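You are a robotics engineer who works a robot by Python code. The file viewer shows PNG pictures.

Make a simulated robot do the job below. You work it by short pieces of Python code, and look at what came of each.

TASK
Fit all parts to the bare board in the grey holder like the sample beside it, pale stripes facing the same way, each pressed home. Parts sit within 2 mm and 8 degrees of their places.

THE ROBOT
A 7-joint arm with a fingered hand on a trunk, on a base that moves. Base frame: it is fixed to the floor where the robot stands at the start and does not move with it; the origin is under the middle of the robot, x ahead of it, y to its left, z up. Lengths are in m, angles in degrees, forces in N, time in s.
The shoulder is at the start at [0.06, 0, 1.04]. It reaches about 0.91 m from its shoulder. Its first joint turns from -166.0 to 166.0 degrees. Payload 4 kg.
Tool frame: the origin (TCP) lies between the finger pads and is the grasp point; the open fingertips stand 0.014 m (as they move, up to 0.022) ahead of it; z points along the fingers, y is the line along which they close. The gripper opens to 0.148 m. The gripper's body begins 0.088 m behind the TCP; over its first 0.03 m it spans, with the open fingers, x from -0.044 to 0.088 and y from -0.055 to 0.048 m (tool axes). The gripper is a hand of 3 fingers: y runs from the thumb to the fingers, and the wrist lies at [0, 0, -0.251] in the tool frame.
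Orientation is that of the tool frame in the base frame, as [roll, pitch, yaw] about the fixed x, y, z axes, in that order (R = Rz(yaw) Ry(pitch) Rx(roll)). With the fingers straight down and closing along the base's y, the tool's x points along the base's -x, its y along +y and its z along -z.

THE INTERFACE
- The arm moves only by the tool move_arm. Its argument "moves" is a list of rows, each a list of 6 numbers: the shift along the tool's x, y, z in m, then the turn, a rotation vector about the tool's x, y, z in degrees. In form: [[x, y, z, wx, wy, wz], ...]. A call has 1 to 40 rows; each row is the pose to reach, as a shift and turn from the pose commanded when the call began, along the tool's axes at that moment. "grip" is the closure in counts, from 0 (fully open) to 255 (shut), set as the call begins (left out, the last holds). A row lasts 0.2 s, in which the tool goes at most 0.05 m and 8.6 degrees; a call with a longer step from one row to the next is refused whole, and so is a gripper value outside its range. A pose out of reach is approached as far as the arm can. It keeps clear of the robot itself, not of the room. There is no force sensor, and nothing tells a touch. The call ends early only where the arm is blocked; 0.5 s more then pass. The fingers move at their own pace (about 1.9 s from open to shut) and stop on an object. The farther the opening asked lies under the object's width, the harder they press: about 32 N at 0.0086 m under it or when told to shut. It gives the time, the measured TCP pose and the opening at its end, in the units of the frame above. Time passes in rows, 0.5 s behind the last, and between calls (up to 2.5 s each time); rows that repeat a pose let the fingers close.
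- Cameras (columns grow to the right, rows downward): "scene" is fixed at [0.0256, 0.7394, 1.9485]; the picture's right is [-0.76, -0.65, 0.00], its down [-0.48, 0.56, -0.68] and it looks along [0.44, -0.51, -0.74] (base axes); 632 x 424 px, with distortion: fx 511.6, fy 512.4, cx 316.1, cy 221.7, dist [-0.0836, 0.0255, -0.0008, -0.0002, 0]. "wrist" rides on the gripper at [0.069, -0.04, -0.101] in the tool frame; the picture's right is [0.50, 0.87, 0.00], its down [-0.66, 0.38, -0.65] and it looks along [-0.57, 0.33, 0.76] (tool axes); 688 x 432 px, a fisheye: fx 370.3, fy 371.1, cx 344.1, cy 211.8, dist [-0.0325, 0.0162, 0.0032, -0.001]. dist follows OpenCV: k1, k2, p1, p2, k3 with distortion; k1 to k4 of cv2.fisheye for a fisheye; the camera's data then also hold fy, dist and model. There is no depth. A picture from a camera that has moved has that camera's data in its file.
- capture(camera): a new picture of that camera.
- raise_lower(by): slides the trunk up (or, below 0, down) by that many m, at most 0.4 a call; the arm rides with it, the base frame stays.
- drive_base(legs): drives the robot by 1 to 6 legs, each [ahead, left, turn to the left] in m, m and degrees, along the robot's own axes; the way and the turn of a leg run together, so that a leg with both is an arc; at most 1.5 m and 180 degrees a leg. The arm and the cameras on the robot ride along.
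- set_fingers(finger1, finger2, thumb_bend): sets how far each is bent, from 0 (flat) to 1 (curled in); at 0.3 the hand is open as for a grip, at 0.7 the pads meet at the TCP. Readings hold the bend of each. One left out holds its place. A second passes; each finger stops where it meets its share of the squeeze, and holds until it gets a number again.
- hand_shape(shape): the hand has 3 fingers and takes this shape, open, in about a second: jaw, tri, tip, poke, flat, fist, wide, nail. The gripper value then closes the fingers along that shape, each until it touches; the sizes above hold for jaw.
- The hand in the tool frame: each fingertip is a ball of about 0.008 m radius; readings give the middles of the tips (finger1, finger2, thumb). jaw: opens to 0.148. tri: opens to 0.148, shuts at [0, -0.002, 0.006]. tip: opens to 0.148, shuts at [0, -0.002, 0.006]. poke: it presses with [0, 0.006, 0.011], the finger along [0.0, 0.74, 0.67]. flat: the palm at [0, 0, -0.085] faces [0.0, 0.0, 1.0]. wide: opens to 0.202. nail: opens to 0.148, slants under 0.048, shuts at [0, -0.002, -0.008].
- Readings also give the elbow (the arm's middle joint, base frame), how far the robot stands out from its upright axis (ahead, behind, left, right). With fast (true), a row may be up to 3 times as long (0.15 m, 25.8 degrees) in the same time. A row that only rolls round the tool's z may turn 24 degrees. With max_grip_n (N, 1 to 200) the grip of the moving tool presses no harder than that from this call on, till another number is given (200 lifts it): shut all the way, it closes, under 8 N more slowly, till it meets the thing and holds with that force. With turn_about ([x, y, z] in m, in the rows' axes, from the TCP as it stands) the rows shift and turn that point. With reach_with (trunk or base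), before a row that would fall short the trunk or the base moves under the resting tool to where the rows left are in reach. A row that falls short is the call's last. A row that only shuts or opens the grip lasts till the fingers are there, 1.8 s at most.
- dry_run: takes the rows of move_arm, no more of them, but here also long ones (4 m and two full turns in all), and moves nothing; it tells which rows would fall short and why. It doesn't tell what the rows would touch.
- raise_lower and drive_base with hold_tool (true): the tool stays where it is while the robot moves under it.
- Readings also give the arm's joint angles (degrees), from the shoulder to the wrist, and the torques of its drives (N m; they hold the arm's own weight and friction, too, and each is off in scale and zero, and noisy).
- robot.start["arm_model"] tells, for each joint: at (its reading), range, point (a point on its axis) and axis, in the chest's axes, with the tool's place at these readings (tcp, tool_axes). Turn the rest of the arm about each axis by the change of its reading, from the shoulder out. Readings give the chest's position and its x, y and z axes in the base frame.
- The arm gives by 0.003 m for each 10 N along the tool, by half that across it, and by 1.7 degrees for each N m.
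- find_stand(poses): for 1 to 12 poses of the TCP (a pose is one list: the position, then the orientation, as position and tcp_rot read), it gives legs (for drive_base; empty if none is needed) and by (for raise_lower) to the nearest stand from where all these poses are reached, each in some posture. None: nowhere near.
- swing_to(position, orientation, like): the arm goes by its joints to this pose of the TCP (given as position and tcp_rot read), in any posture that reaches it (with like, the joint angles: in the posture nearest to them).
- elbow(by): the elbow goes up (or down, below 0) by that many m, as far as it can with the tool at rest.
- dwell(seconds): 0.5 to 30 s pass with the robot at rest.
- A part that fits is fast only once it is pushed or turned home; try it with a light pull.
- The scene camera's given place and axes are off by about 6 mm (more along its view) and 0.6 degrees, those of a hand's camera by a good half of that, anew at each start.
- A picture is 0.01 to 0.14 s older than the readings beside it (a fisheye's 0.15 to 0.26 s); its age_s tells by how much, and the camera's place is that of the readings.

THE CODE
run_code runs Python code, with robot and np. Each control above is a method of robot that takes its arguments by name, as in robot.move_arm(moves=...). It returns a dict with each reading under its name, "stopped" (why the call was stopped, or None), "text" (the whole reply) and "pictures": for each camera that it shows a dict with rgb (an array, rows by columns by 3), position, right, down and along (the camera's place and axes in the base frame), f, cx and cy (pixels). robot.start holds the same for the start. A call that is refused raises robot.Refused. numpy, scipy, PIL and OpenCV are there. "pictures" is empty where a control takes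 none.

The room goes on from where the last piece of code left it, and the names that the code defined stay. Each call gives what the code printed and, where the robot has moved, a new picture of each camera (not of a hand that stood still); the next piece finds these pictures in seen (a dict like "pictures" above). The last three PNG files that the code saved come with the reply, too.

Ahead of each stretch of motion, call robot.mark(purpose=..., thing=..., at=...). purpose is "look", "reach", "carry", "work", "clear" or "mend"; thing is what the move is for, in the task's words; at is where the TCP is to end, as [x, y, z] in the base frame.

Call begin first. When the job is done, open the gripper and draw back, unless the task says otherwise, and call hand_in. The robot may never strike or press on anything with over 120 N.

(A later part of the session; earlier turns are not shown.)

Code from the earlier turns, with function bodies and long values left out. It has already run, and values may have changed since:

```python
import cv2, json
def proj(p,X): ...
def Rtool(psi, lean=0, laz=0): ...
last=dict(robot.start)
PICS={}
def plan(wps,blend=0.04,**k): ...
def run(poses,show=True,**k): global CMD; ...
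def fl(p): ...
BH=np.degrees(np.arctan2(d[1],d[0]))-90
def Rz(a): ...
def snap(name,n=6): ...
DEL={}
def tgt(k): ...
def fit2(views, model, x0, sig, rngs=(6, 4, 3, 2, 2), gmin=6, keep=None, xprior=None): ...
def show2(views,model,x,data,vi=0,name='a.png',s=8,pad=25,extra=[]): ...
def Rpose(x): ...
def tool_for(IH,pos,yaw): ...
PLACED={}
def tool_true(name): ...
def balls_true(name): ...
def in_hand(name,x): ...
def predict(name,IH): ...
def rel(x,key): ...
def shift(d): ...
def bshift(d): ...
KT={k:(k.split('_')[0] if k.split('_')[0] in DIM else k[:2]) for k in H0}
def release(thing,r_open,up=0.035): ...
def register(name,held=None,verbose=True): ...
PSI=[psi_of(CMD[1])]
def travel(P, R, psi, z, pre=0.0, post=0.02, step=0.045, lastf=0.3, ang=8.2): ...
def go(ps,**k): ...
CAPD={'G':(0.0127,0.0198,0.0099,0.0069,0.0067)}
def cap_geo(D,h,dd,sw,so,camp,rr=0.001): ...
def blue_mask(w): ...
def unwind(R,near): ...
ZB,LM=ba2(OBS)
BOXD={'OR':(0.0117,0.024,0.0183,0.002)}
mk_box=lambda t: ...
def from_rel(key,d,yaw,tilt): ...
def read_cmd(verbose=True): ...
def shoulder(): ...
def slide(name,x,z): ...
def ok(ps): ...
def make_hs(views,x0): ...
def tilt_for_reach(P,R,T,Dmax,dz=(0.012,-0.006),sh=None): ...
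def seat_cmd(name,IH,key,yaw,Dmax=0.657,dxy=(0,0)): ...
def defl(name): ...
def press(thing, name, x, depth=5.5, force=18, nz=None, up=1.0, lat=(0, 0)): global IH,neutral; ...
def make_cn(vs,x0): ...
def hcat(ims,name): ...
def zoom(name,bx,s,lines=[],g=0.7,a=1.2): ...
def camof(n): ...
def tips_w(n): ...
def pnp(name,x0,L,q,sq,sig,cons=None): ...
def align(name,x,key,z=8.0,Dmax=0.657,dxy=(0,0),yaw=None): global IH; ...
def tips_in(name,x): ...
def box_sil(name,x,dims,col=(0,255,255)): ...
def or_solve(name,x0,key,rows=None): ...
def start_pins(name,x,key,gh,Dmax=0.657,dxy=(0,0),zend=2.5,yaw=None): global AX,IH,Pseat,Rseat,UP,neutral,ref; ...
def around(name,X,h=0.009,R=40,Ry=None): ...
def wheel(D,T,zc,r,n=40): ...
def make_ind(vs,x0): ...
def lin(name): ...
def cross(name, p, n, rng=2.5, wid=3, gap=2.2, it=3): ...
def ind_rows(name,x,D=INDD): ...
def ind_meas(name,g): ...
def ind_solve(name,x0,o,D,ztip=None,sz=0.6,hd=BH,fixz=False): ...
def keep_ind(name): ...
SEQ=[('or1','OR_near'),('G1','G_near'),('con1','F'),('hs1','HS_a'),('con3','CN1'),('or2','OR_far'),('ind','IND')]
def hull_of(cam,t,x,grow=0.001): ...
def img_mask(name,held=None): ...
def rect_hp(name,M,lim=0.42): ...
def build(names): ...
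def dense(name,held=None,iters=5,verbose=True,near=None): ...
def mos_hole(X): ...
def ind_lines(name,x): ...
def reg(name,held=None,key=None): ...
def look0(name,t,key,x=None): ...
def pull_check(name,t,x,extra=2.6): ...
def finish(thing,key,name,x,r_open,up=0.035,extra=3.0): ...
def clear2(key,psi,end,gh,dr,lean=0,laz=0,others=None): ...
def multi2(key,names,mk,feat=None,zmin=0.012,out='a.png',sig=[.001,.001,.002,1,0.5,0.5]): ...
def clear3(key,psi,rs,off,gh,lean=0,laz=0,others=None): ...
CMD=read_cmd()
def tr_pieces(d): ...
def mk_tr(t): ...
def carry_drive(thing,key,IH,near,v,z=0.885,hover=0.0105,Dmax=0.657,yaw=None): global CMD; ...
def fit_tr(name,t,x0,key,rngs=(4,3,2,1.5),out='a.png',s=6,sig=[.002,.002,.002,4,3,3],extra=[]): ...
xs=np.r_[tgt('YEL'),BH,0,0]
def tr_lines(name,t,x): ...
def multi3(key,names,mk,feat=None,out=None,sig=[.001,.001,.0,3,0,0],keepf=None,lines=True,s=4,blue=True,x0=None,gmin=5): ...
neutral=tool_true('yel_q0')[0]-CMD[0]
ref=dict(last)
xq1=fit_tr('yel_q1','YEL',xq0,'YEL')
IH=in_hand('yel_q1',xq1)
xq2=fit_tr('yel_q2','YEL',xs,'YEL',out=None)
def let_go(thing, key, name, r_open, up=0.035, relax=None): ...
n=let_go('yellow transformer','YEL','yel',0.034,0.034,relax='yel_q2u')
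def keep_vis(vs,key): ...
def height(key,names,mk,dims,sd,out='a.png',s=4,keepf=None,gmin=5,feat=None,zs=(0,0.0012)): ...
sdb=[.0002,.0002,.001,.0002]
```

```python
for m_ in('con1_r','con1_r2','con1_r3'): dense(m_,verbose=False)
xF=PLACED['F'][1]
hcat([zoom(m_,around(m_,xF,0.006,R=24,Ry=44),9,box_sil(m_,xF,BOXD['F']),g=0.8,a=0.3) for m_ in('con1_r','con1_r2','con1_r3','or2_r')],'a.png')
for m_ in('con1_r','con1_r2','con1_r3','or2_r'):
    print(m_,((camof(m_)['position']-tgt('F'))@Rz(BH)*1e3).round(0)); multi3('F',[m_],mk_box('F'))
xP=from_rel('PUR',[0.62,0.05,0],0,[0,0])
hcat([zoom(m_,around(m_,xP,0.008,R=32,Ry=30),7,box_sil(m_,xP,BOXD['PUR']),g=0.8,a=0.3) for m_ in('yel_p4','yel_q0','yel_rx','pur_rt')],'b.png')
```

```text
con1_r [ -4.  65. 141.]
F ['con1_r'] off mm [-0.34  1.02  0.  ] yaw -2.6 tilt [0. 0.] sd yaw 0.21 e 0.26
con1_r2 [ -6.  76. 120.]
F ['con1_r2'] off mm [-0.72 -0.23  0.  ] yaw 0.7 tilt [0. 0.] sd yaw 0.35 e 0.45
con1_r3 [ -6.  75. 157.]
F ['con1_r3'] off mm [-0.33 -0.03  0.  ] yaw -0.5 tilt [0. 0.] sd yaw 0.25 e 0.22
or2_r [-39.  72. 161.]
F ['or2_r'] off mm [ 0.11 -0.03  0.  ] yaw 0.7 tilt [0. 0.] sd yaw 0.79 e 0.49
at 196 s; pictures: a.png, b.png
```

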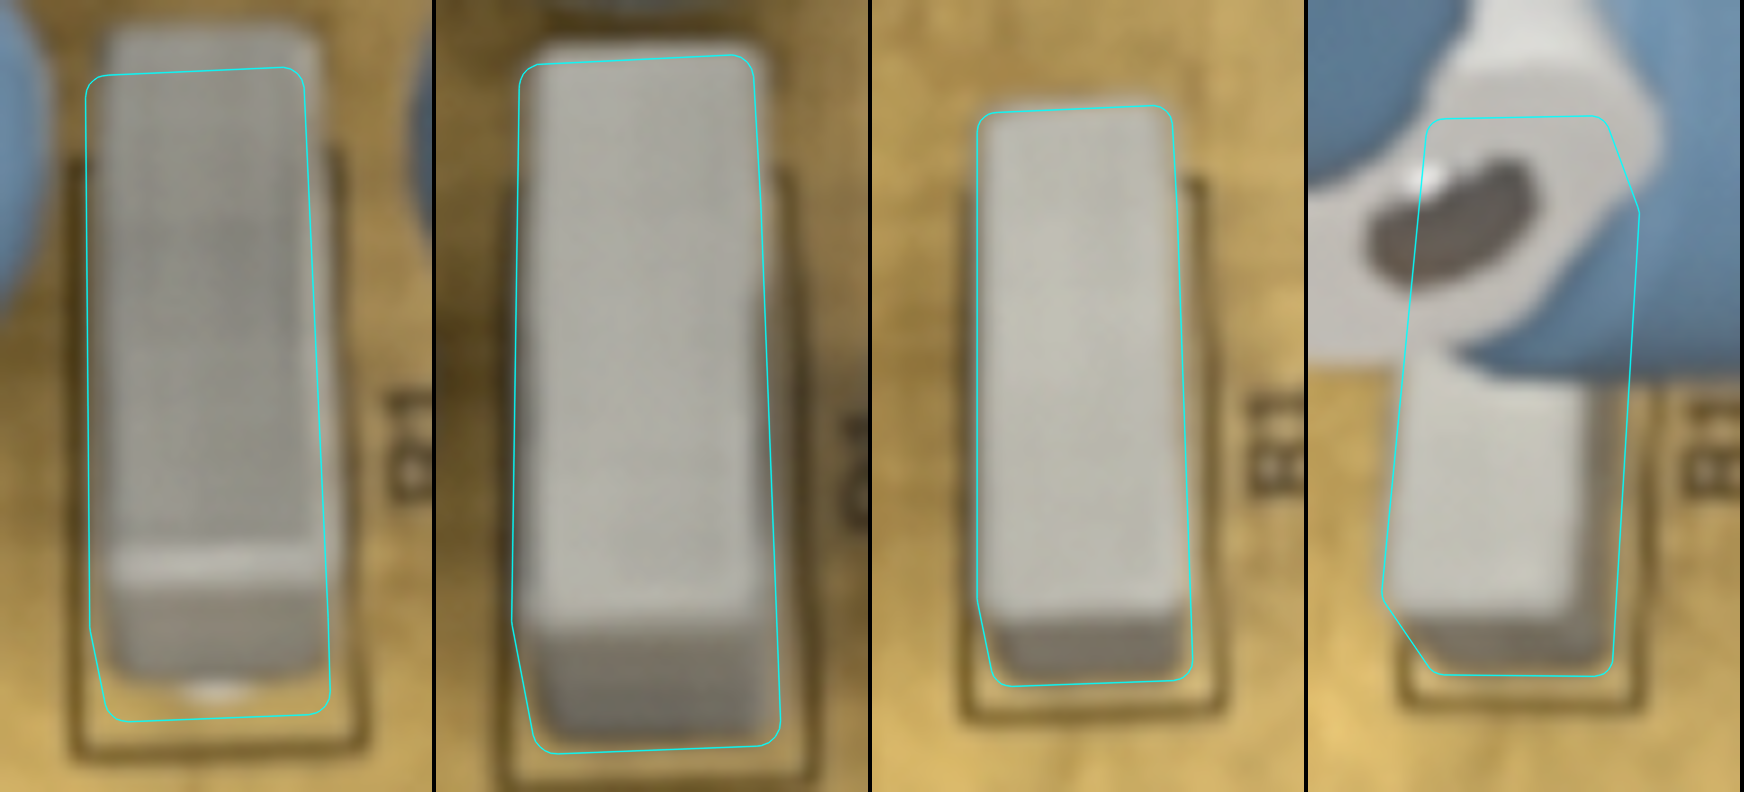

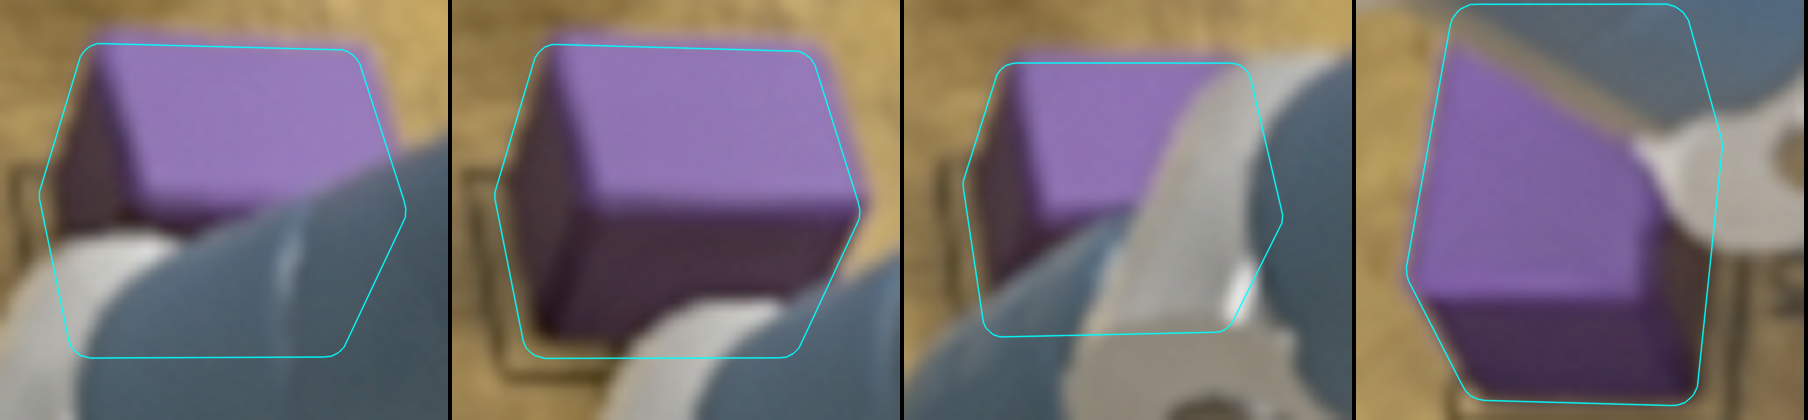

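```python
def cap_lines(name,t,x,col=(0,255,255)):
    c=camof(name); R=Rpose(x); A,L=cap_geo(*CAPD[t],R.T@(c['position']-x[:3])); P=A[0]@R.T+x[:3]; q=proj(c,P).astype(np.float32); i=cv2.convexHull(q,returnPoints=False)[:,0]
    return [(P[np.r_[i,i[0]]],col)]+[(l@R.T+x[:3],col) for l in L]
xG=PLACED['G_near'][1]
hcat([zoom(m_,around(m_,xG,0.012,R=24,Ry=38),8,cap_lines(m_,'G',xG),g=0.8,a=0.3) for m_ in('G1_p3','G1_r','hs1_r','yel_p4','yel_rx')],'a.png')
xH=PLACED['HS_a'][1]
for ns in(['hs1_p3'],['hs1_p3u'],['hs1_r'],['yel_p4'],['yel_rx'],['pur_rt']):
    vs=[(PICS[n],camof(n),None,None) for n in ns]; m=make_hs(vs,xH); x,sd,data,e=fit2(vs,m,xH,[.001,.001,0,2,0,0],rngs=(2,1.5,1.2),keep=lambda X,n,x,vi,pi:np.full(len(X),pi>0),gmin=4)
    v=(xH[:3]+[0,0,0.03]-vs[0][1]['position'])@Rz(BH); print(ns,rel(x,'HS_a'),'slope',(v[:2]/-v[2]).round(2),'e %.2f'%e)
xC=PLACED['CN1'][1]
for ns in(['con3_r'],['pur_p'],['pur_rt'],['or2_p'],['ind_p'],['yel_rx']):
    vs=[(PICS[n],camof(n),balls_true(n),None) for n in ns]; m=make_cn(vs,xC); x,sd,data,e=fit2(vs,m,xC,[.001,.001,0,2,0,0],rngs=(2,1.5,1.2),keep=lambda X,n,x,vi,pi:np.full(len(X),pi>0),gmin=4)
    v=(xC[:3]+[0,0,0.012]-vs[0][1]['position'])@Rz(BH); print(ns,rel(x,'CN1'),'slope',(v[:2]/-v[2]).round(2),'e %.2f'%e)
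```

```text
['hs1_p3'] off mm [-0.02  0.09  0.  ] yaw 0.5 tilt [0. 0.] slope [ 0.14 -0.77] e 0.31
['hs1_p3u'] off mm [-0.05  0.1   0.  ] yaw 0.5 tilt [0. 0.] slope [ 0.13 -0.76] e 0.30
['hs1_r'] off mm [-0.1  0.2  0. ] yaw 0.6 tilt [0. 0.] slope [ 0.1  -0.58] e 0.28
['yel_p4'] off mm [ 0.11 -0.18  0.  ] yaw -0.3 tilt [0. 0.] slope [-0.2   0.02] e 0.58
['yel_rx'] off mm [-0.2  -0.24  0.  ] yaw 0.5 tilt [0. 0.] slope [-0.15  0.01] e 0.34
['pur_rt'] off mm [0.03 0.06 0.  ] yaw 2.6 tilt [0. 0.] slope [ 1.12 -1.22] e 0.37
['con3_r'] off mm [-0.14 -0.15  0.  ] yaw -0.2 tilt [0. 0.] slope [-0.48 -0.46] e 0.17
['pur_p'] off mm [-0.11  0.12  0.  ] yaw -0.6 tilt [0. 0.] slope [-0.32 -0.29] e 0.34
['pur_rt'] off mm [-0.09  0.07  0.  ] yaw -0.1 tilt [0. 0.] slope [ 0.01 -0.26] e 0.34
['or2_p'] off mm [-0.09 -0.12  0.  ] yaw -0.2 tilt [0. 0.] slope [-0.69 -0.67] e 0.08
['ind_p'] off mm [-0.22 -0.03  0.  ] yaw -0.8 tilt [0. 0.] slope [-0.44 -0.62] e 0.13
['yel_rx'] off mm [-0.56  0.96  0.  ] yaw 0.1 tilt [0. 0.] slope [-0.94  0.67] e 0.12
at 196 s; pictures: a.png
```

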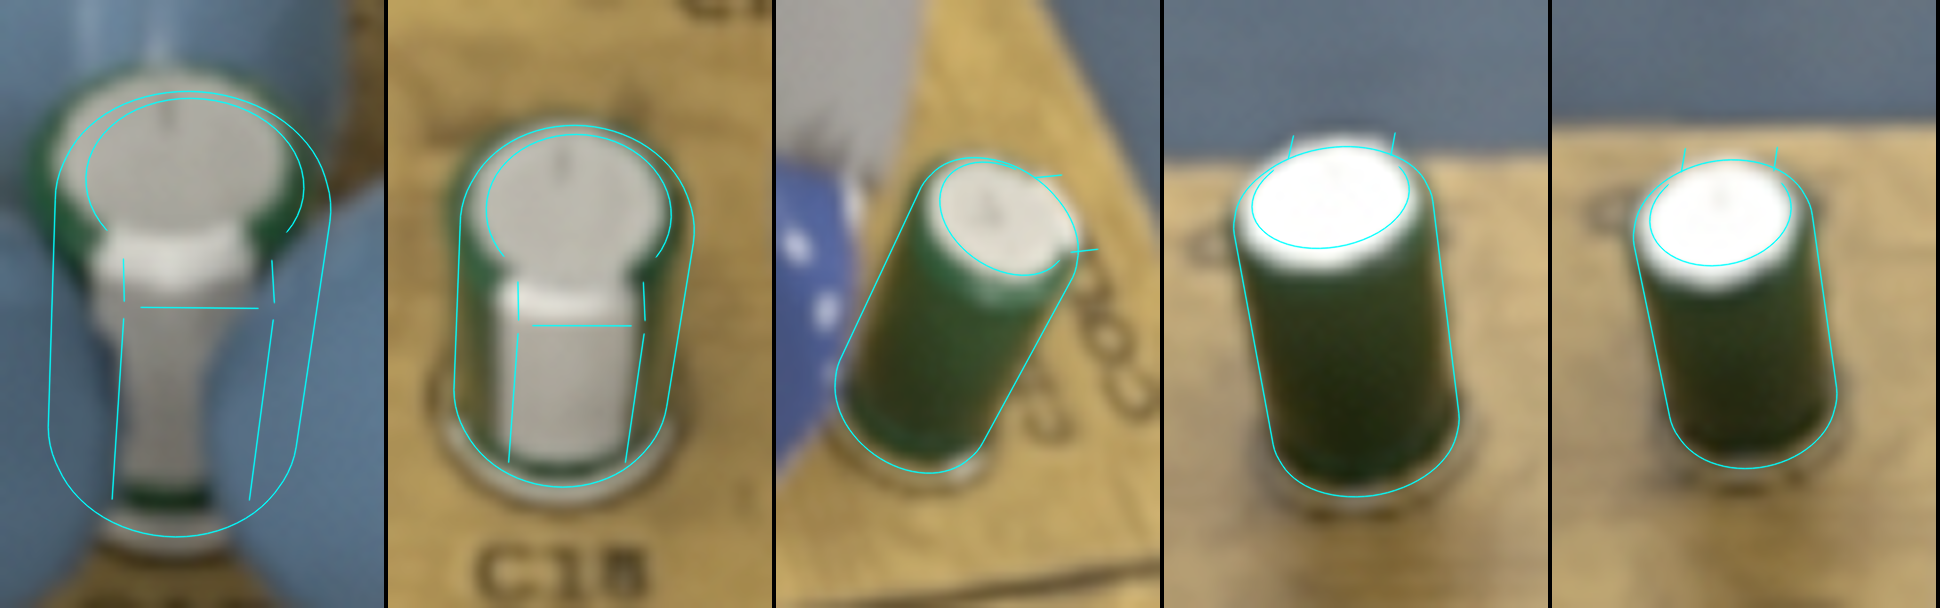

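```python
def tap(thing,key,R,h,name,zt,depth=6.0,nz=-1.2,dxy=(0,0),first=0.6,purpose='mend',step=0.03):
    # press a part from the top with the closed fingertips; zt: crossing height of the TCP over the board
    global ref,neutral
    off=CMD[0]-tool_true(name)[0]; off[2]=-nz*1e-3; T=tgt(key)+Rz(BH)@[dxy[0],dxy[1],0]+off-R[:,2]*[1,1,0]*0.013; z1=h+16
    robot.mark(purpose=purpose,thing=thing,at=fl(tgt(key)+[0,0,z1*1e-3])); wp=[]
    if CMD[0][2]<ZB+zt-0.004: wp.append((np.r_[CMD[0][:2],ZB+zt],CMD[1]))
    ps=plan(wp+[(T+[0,0,max(zt,z1*1e-3+0.014)],R),(T+[0,0,(z1+7)*1e-3],R)],blend=0.008,step=step,ang=5,first=first,lastf=0.35)+[(T+[0,0,(z1+z)*1e-3],R) for z in(3,0,-depth*0.55,-depth*0.9,-depth,-depth-0.1)]
    ok(ps); ref=dict(last); neutral=-off; run(ps,grip=255,max_grip_n=18)
    n=name.split('_')[0]+'_rt'
    while n in PICS: n+='x'
    snap(n); reg(n,None,key); defl(n); return n
R=Rtool(unwind(CMD[1],-180))
n=tap('purple block','PUR',R,16,'yel_rx',0.056,dxy=(0.0006,0.0005))
hcat([zoom(n,(290,110,385,230),7,box_sil(n,xP,BOXD['PUR']),g=0.7,a=0.3)],'a.png')
```

```text
t 198.1 pos [0.9388, -0.2107, 0.8361] rot [179.8, -0.1, 1.3] gap 0.0163 stopped None 
  q [-10.4, 65.9, -51.7, 59.9, 48.2, 73.3, 76.7] base [0.2853, -0.3421, 22.5] chest [0.2875, -0.3432, 1.0396]
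yel_rt cam in cmd frame [ 0.0686 -0.0396 -0.1012]
yel_rt dense n 64320 corr 0.90 del [-0.   -0.7  -0.3   0.28 -1.54 -0.6 ] last step 0.01
defl [ 0.02 -0.72  1.45] F [-0.9 -0.3 -3.7]
yel_rt TCP over board 27.4 tip centres [21.5 21.5 23.1]
at 198 s; pictures: scene, wrist, a.png
```

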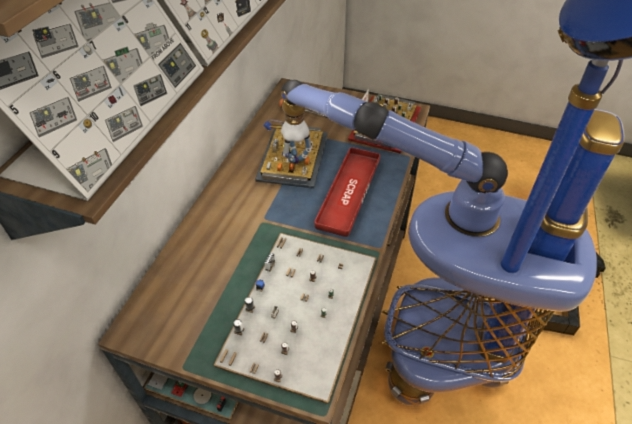

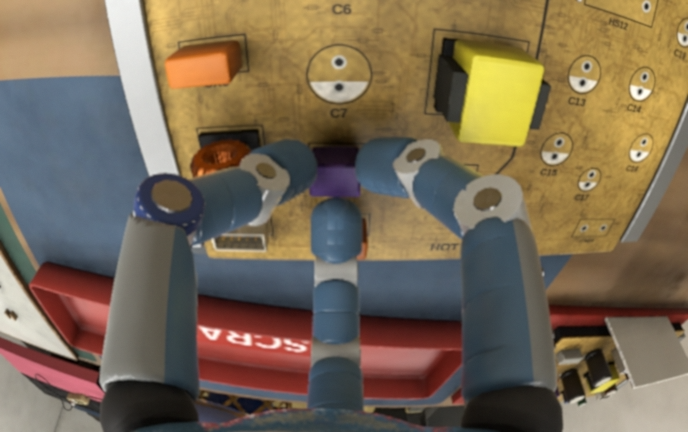

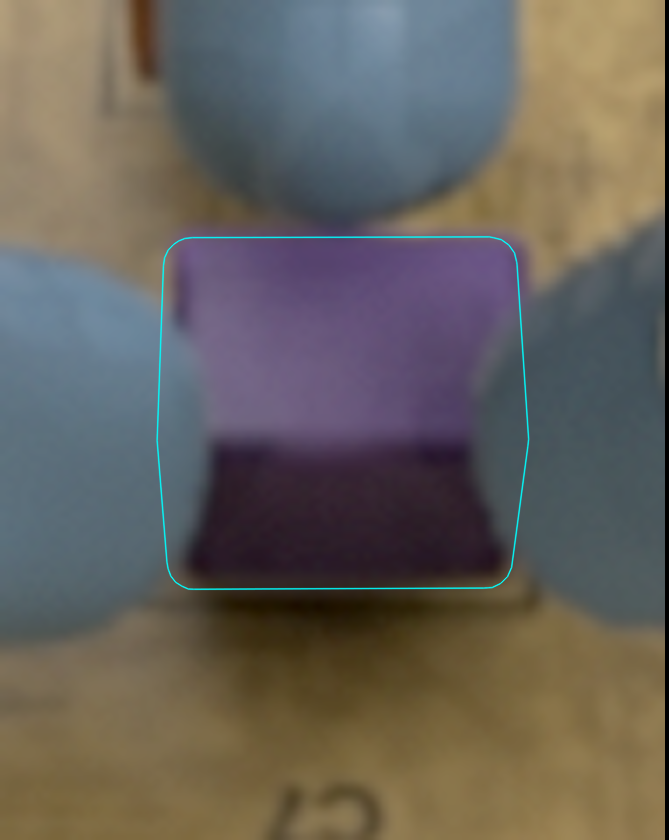

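```python
print(last['fingertips'])
ps=[bshift([0,0,-z*1e-3]) for z in(0,0.3,1.5,3,4.5,5.3,5.5,5.55)]; ok(ps); run(ps,grip=255,max_grip_n=18)
n='yel_rt2'; snap(n); reg(n,None,'PUR'); defl(n); print(last['fingertips'])
hcat([zoom(m_,(290,110,385,230),7,box_sil(m_,xP,BOXD['PUR']),g=0.7,a=0.3) for m_ in('yel_rt',n)],'a.png')
```

```text
[[0.0152, 0.0093, 0.0059], [-0.0102, 0.0057, 0.0059], [-0.0004, -0.0172, 0.0042]]
t 200.2 pos [0.9388, -0.2128, 0.8365] rot [179.8, -0.4, 1.2] gap 0.0164 stopped None 
  q [-10.6, 65.7, -51.7, 60.5, 48.3, 72.8, 76.5] base [0.2854, -0.3421, 22.5] chest [0.2867, -0.3439, 1.0407]
yel_rt2 cam in cmd frame [ 0.0695 -0.0374 -0.1085]
yel_rt2 dense n 64284 corr 0.93 del [-2.22 -0.22  1.34  1.32 -0.08 -1.6 ] last step 0.00
defl [-1.12 -1.01  7.44] F [ -1.4   1.6 -18.4]
yel_rt2 TCP over board 27.8 tip centres [22.7 23.7 24.1]
[[0.0118, 0.006, 0.0052], [-0.0085, 0.0049, 0.004], [-0.0004, -0.0138, 0.0037]]
at 200 s; pictures: scene, wrist, a.png
```

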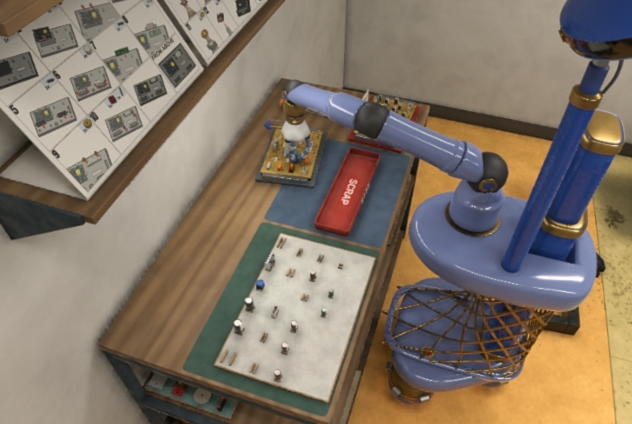

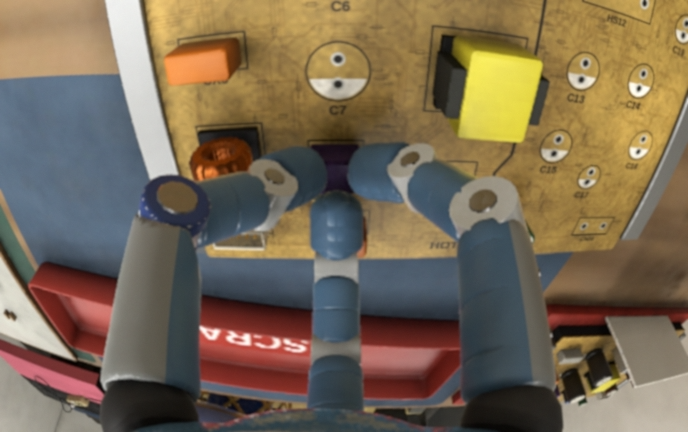

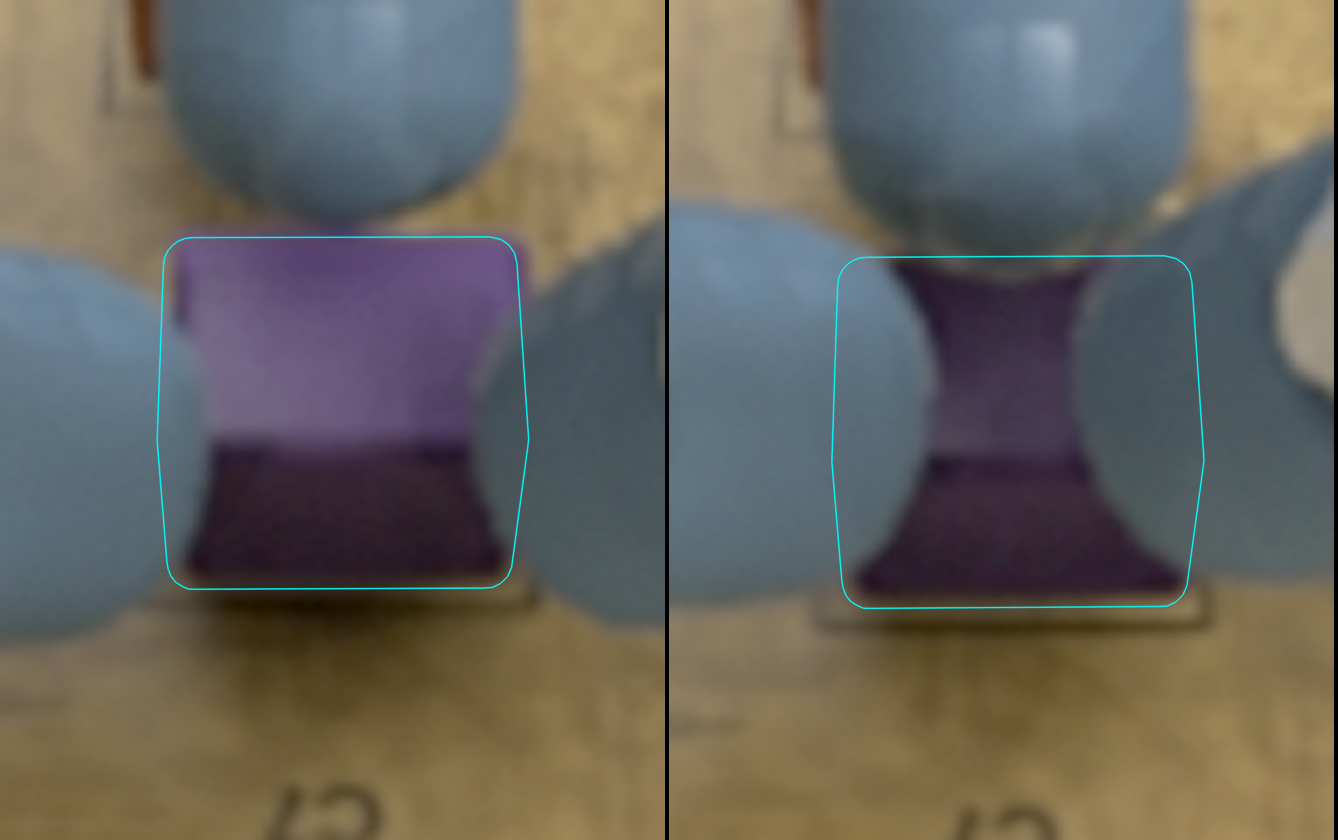

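```python
d=tgt('F')[:2]-shoulder()[:2]; az=np.degrees(np.arctan2(d[1],d[0])); R=Rtool(unwind(CMD[1],-180),5.5,az)
nn='yel_rt2'; _off=tool_true(nn)[0]-CMD[0]
def tap(thing,key,R,h,offxy,zt,depth=6.0,nz=-1.2,dxy=(0,0),first=0.6,purpose='mend',step=0.03,pre='x'):
    global ref,neutral
    off=np.r_[offxy,-nz*1e-3]; T=tgt(key)+Rz(BH)@[dxy[0],dxy[1],0]+off-R[:,2]*[1,1,0]*0.013; z1=h+16
    robot.mark(purpose=purpose,thing=thing,at=fl(tgt(key)+[0,0,z1*1e-3])); wp=[]
    if CMD[0][2]<ZB+zt-0.004: wp.append((np.r_[CMD[0][:2],ZB+zt],CMD[1]))
    ps=plan(wp+[(T+[0,0,max(zt,z1*1e-3+0.014)],R),(T+[0,0,(z1+7)*1e-3],R)],blend=0.008,step=step,ang=5,first=first,lastf=0.35)+[(T+[0,0,(z1+z)*1e-3],R) for z in(3,0,-depth*0.55,-depth*0.9,-depth,-depth-0.1)]
    ok(ps); neutral=-off; run(ps,grip=255,max_grip_n=18)
    n=pre+'_rt'
    while n in PICS: n+='x'
    snap(n); reg(n,None,key); defl(n); print(last['fingertips']); return n
n=tap('grey block','F',R,11.5,np.zeros(2),0.054,dxy=(-0.0003,0.0002),pre='yel',first=0.35)
hcat([zoom(n,(280,110,395,230),7,box_sil(n,xF,BOXD['F']),g=0.7,a=0.3)],'a.png')
```

```text
t 202.9 pos [0.9904, -0.131, 0.8528] rot [-178.0, -6.4, 1.0] gap 0.0187 stopped None 
  q [-6.5, 73.2, -49.3, 35.0, 48.7, 76.8, 91.8] base [0.2854, -0.3421, 22.5] chest [0.2849, -0.3449, 1.0403]
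yel_rtx cam in cmd frame [ 0.0712 -0.0375 -0.1236]
yel_rtx dense n 54932 corr 0.90 del [-1.24  0.15  0.45  0.01 -0.47  0.44] last step 0.00
defl [ 0.5  -1.92 22.57] F [ -4.9   4.7 -44.5]
yel_rtx TCP over board 44.0 tip centres [41.  42.  39.9]
[[0.0131, 0.0048, 0.0043], [-0.0064, 0.0041, 0.0011], [-0.0006, -0.0134, 0.0045]]
at 203 s; pictures: scene, wrist, a.png
```

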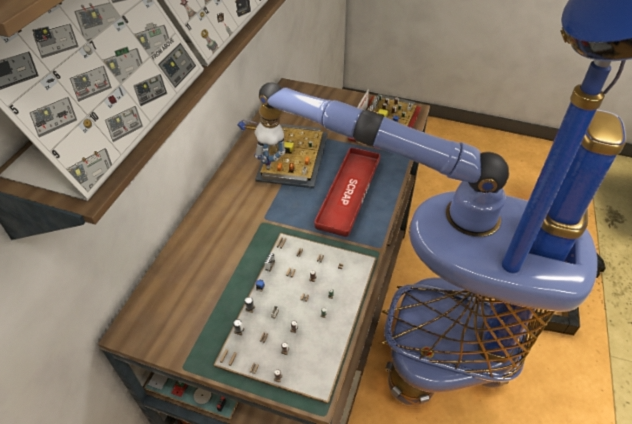

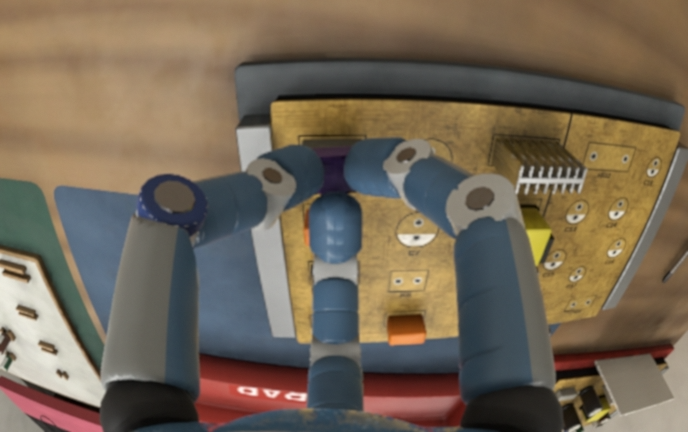

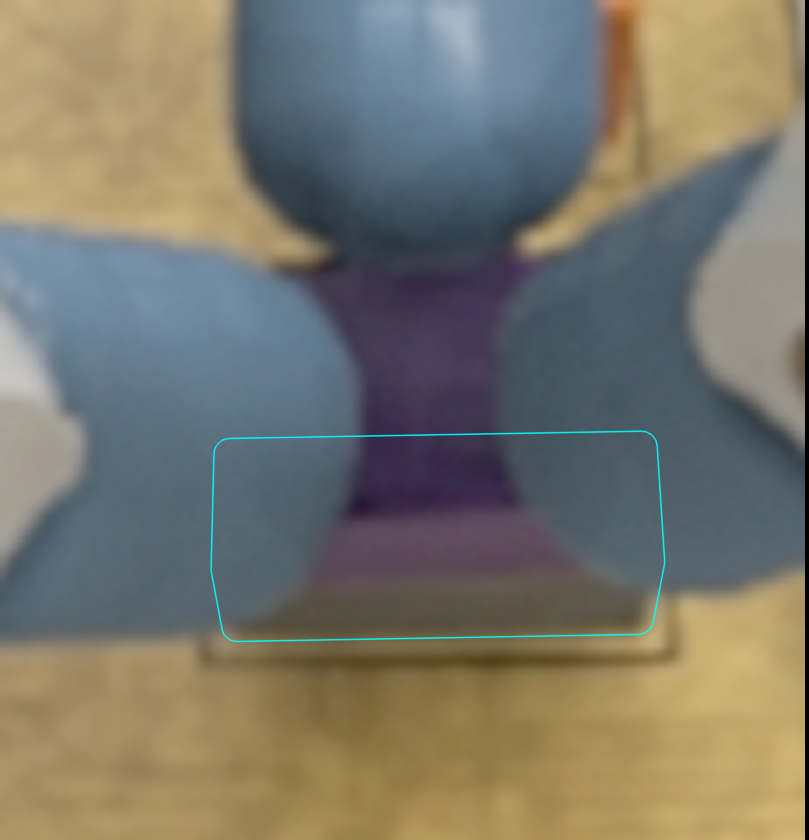

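```python
robot.mark(purpose='mend',thing='purple block',at=fl(tool_true('yel_rtx')[0]+[0,0,0.002]))
d=tool_true('yel_rtx')[0]-CMD[0]-neutral
ps=[bshift(d*f) for f in(0.25,0.5,0.7,0.85,0.95)]; ok(ps); run(ps)
n='pur2_a'; SEQ.append(('pur2','PUR')); del PLACED['PUR']; snap(n); DEL[n]=np.zeros(6); register(n,verbose=False)
SEQ=[s for s in SEQ if s[0]!='pur']
dense(n,('PUR',np.r_[tgt('F')+[0,0,0.017],BH,0,0])); defl(n); print(last['fingertips'])
hcat([zoom(m_,(295,125,380,215),9,g=0.5,a=0.4) for m_ in('yel_rt2',n)],'a.png')
```

```text
t 204.1 pos [0.9902, -0.1323, 0.8541] rot [-178.5, -5.3, 1.1] gap 0.0168 stopped None 
  q [-5.7, 73.6, -49.1, 32.7, 48.1, 78.8, 92.7] base [0.2853, -0.3421, 22.5] chest [0.2877, -0.3433, 1.0392]
pur2_a cam in cmd frame [ 0.069  -0.0392 -0.102 ]
pur2_a dense n 59404 corr 0.89 del [-0.48 -0.32  0.24  1.16 -1.31 -0.87] last step 0.00
defl [-0.1  -0.33  2.04] F [ 0.6  1.8 -2.4]
pur2_a TCP over board 44.9 tip centres [41.2 42.5 40.7]
[[0.0116, 0.0052, 0.0046], [-0.0073, 0.0041, 0.0016], [-0.0006, -0.0134, 0.0045]]
at 204 s; pictures: scene, wrist, a.png
```

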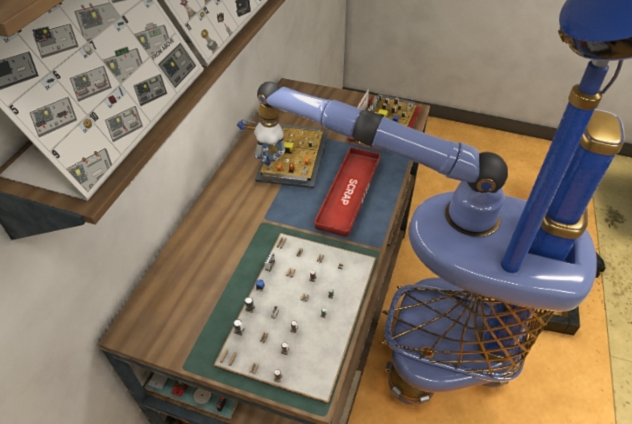

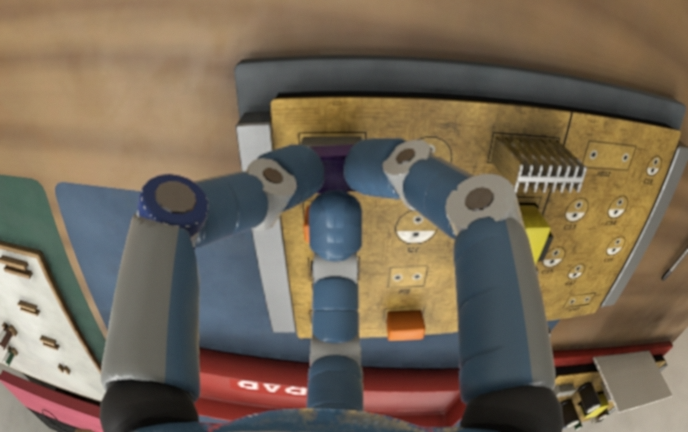

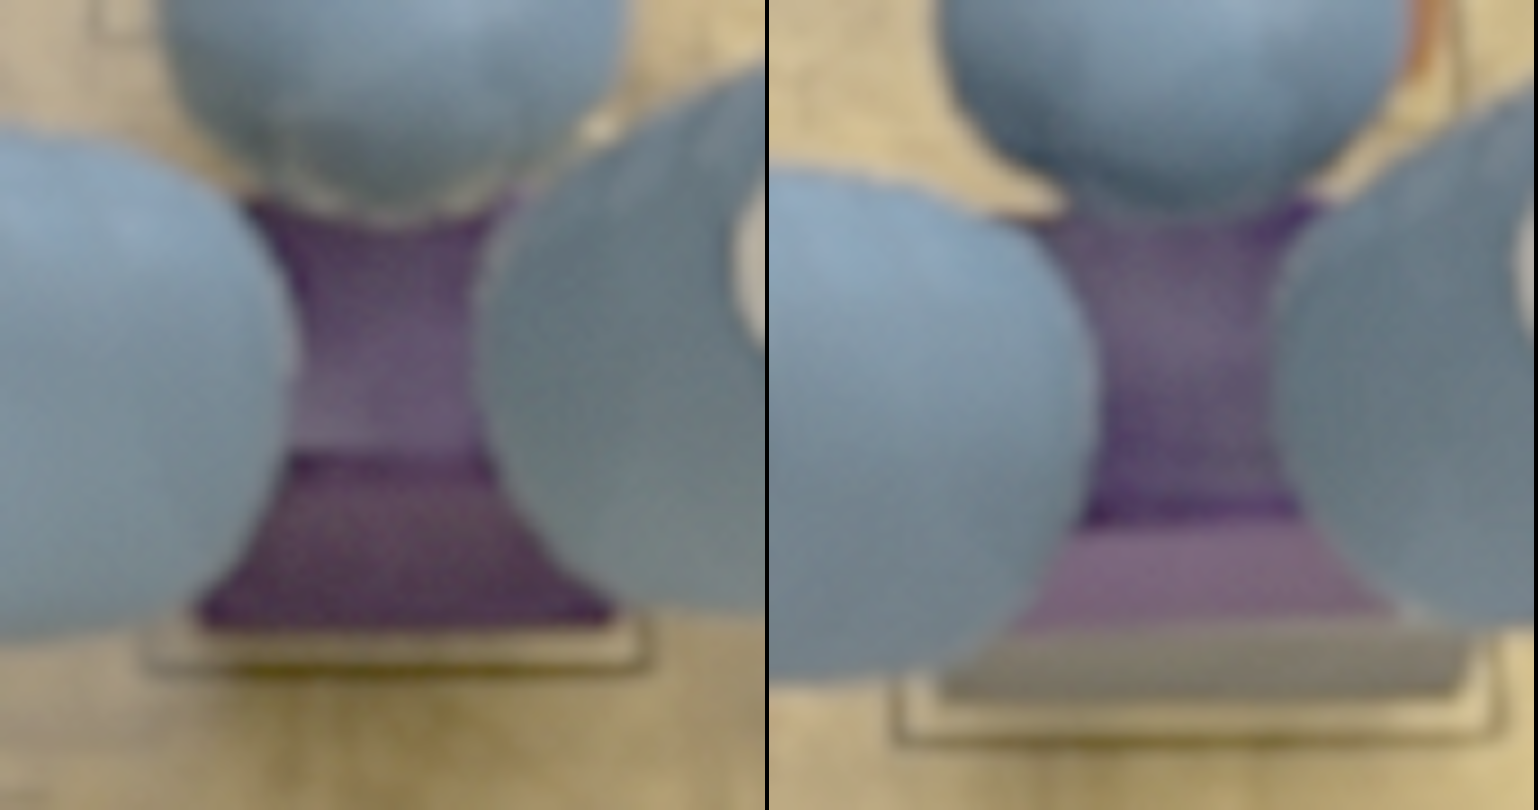

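```python
robot.mark(purpose='mend',thing='purple block',at=fl(tgt('PUR')+[0,0,0.045]))
P=tgt('PUR')+[0,0,0.052]; R=Rtool(unwind(CMD[1],-180),8,BH)
ps=[bshift([0,0,z*1e-3]) for z in(1.5,3.5,6)]; run(ps,show=False); n='pur2_b'; snap(n); print(last['fingertips'])
hcat([zoom(m_,(295,125,380,215),9,g=0.5,a=0.4) for m_ in('pur2_a',n)],'a.png')
```

```text
pur2_b cam in cmd frame [ 0.0697 -0.039  -0.1002]
[[0.0118, 0.0052, 0.005], [-0.0071, 0.0026, 0.0038], [-0.0006, -0.0134, 0.0045]]
at 205 s; pictures: scene, wrist, a.png
```

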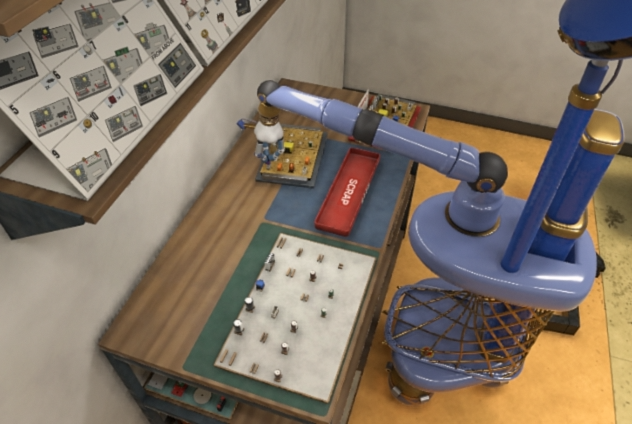

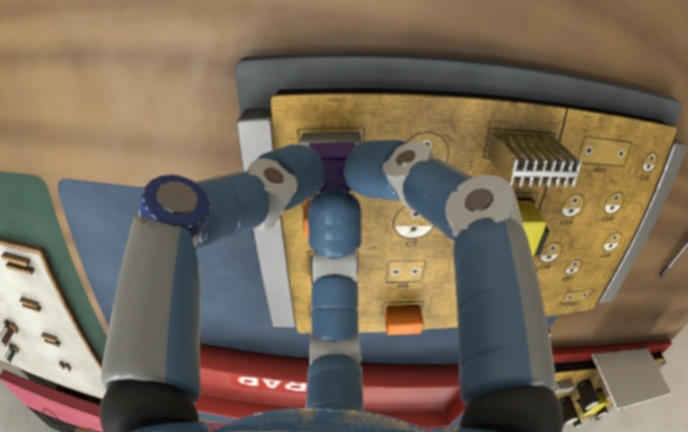

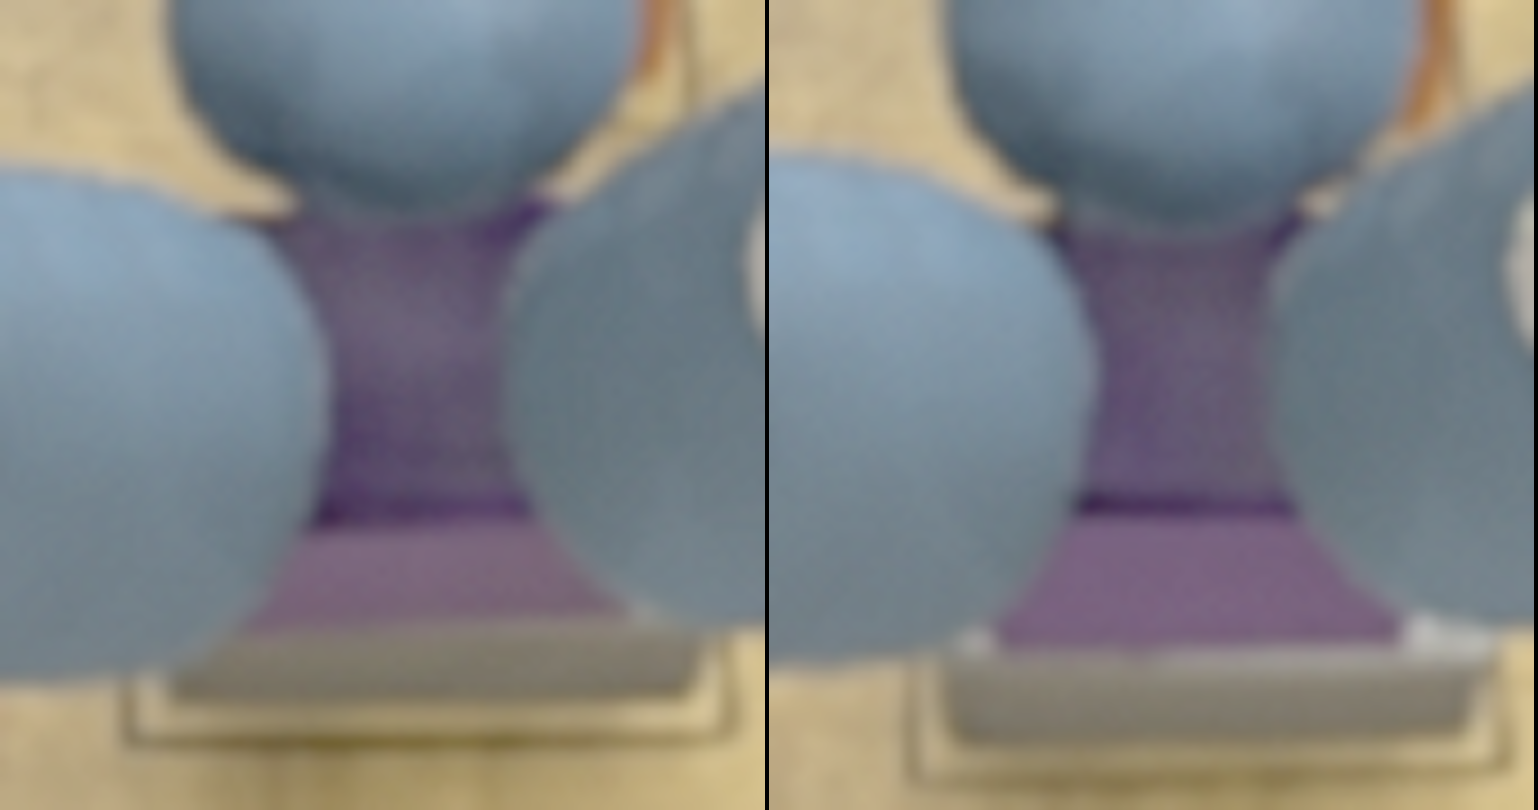

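```python
import inspect
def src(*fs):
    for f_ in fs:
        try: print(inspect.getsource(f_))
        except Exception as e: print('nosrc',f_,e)
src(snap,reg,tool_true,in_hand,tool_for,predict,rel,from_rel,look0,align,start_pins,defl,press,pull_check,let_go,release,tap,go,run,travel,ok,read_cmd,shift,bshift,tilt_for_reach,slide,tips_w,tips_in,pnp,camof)
```

```text
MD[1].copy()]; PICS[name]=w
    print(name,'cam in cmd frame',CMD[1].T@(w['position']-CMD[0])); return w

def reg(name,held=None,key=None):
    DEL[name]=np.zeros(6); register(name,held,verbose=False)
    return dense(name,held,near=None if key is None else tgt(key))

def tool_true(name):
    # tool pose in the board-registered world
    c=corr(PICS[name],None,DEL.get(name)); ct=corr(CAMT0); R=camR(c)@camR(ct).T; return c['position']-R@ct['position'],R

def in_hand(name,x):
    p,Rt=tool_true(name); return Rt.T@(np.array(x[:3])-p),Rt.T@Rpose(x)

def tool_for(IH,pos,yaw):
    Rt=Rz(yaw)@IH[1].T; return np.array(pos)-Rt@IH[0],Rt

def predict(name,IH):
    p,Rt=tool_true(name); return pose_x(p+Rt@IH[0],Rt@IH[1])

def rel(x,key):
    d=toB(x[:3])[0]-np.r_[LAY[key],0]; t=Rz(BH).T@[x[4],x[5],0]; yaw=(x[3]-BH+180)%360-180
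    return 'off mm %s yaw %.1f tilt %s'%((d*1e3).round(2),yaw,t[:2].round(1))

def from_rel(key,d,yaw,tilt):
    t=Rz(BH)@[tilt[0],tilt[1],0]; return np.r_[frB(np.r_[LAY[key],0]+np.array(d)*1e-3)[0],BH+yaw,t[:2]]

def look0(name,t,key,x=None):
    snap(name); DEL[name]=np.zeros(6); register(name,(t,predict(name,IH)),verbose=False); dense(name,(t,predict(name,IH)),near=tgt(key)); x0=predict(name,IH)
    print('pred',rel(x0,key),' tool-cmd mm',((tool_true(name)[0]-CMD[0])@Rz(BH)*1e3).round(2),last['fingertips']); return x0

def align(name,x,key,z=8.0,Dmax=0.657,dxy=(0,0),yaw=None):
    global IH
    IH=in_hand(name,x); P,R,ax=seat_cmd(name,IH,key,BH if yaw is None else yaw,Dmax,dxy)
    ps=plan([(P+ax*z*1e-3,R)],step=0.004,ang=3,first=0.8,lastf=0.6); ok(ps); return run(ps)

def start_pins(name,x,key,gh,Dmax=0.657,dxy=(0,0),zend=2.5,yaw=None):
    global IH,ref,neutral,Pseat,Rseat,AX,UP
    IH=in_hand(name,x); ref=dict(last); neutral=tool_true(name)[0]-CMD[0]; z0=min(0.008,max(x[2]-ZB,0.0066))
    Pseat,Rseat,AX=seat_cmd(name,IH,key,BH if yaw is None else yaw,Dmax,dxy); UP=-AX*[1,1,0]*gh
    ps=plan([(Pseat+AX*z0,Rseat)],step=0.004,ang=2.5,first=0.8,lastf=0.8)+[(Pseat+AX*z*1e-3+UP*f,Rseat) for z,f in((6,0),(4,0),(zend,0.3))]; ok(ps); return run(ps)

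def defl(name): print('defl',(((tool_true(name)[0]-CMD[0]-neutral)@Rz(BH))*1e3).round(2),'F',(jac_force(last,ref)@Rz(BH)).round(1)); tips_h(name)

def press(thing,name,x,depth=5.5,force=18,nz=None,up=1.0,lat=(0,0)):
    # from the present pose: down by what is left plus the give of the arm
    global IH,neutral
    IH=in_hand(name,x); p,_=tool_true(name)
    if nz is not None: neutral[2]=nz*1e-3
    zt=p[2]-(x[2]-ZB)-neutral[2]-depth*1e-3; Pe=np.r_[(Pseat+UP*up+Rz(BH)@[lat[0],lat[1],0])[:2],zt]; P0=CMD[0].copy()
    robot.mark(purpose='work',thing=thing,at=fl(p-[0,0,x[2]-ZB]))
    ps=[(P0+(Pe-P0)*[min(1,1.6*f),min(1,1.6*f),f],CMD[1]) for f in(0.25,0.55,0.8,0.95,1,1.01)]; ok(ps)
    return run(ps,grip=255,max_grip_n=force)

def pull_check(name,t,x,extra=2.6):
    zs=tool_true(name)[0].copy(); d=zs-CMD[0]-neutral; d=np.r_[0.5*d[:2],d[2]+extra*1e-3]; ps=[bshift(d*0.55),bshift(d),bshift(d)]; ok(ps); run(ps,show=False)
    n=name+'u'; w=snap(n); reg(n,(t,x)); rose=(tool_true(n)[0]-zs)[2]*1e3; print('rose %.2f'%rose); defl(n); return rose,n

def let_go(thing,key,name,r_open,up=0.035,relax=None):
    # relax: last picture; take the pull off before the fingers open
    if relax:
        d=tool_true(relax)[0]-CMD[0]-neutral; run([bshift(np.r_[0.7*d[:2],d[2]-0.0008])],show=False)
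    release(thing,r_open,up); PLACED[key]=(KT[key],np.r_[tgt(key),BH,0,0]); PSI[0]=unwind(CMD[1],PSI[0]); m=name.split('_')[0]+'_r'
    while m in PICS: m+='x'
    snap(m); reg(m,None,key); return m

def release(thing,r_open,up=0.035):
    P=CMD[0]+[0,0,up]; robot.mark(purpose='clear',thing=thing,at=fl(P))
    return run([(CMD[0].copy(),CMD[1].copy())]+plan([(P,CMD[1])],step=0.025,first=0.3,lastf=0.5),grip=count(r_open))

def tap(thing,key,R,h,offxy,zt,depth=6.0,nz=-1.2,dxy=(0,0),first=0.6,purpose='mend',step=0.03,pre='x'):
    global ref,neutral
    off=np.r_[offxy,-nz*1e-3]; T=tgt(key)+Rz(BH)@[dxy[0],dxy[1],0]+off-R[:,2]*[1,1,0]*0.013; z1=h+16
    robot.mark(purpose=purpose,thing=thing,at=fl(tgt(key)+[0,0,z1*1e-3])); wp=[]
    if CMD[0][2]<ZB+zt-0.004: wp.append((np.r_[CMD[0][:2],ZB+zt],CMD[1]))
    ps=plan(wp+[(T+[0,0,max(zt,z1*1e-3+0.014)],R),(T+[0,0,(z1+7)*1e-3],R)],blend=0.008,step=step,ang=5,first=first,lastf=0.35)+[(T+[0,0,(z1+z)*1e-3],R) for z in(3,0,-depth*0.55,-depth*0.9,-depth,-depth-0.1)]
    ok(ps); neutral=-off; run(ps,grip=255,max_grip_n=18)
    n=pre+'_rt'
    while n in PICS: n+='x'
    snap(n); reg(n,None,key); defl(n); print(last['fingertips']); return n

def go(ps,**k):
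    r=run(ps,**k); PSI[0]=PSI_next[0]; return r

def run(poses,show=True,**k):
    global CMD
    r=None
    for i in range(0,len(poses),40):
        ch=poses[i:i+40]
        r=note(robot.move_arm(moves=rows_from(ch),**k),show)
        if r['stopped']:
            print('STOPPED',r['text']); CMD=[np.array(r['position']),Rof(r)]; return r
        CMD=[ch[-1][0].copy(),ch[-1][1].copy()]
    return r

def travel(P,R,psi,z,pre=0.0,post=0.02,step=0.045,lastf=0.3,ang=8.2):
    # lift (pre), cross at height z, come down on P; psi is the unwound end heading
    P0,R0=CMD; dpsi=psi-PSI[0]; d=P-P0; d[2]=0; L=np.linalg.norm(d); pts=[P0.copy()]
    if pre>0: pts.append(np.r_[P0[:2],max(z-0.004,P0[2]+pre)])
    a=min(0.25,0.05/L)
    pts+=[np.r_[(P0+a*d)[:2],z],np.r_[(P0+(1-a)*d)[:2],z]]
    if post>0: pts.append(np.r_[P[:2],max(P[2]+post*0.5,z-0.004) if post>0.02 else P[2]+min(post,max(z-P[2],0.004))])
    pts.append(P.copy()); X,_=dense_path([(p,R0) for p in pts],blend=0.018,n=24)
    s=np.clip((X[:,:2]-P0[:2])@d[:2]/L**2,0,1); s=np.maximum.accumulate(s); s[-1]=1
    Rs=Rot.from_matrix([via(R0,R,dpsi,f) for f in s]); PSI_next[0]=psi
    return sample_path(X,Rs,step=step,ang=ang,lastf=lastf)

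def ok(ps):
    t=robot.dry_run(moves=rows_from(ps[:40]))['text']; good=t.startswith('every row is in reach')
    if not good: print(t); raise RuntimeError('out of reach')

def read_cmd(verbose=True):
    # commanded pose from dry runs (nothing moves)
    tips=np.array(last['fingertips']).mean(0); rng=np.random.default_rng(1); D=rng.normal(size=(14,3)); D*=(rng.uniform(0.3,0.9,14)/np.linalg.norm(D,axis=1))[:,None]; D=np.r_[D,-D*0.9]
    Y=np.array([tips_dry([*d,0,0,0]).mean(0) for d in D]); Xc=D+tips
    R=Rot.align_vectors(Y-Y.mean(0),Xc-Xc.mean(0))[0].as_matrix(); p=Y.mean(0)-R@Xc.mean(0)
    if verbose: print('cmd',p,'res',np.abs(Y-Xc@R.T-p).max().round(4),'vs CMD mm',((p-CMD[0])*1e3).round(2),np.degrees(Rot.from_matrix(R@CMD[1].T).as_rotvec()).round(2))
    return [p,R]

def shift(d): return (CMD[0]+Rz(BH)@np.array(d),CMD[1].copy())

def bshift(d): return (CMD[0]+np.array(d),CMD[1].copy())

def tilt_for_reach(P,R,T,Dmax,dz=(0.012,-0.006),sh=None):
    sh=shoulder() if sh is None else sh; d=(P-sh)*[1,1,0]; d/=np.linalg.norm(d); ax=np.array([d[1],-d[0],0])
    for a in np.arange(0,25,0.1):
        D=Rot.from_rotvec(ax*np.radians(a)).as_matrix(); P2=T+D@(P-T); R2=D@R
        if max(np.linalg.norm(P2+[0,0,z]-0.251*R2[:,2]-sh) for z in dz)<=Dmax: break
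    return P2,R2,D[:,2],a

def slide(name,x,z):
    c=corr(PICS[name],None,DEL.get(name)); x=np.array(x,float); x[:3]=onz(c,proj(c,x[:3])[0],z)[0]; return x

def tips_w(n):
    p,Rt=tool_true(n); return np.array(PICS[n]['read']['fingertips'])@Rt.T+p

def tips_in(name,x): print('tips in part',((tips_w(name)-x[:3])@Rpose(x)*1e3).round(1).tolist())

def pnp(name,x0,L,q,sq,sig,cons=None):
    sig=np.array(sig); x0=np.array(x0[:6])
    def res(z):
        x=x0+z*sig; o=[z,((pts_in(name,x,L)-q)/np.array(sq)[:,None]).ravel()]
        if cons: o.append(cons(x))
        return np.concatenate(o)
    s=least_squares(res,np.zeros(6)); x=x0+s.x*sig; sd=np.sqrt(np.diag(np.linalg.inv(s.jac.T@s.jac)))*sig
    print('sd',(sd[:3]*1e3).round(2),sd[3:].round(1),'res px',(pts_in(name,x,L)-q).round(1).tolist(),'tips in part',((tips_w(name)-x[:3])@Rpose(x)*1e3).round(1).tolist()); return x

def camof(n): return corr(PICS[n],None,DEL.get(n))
at 205 s; pictures: none, as the robot has not moved
```

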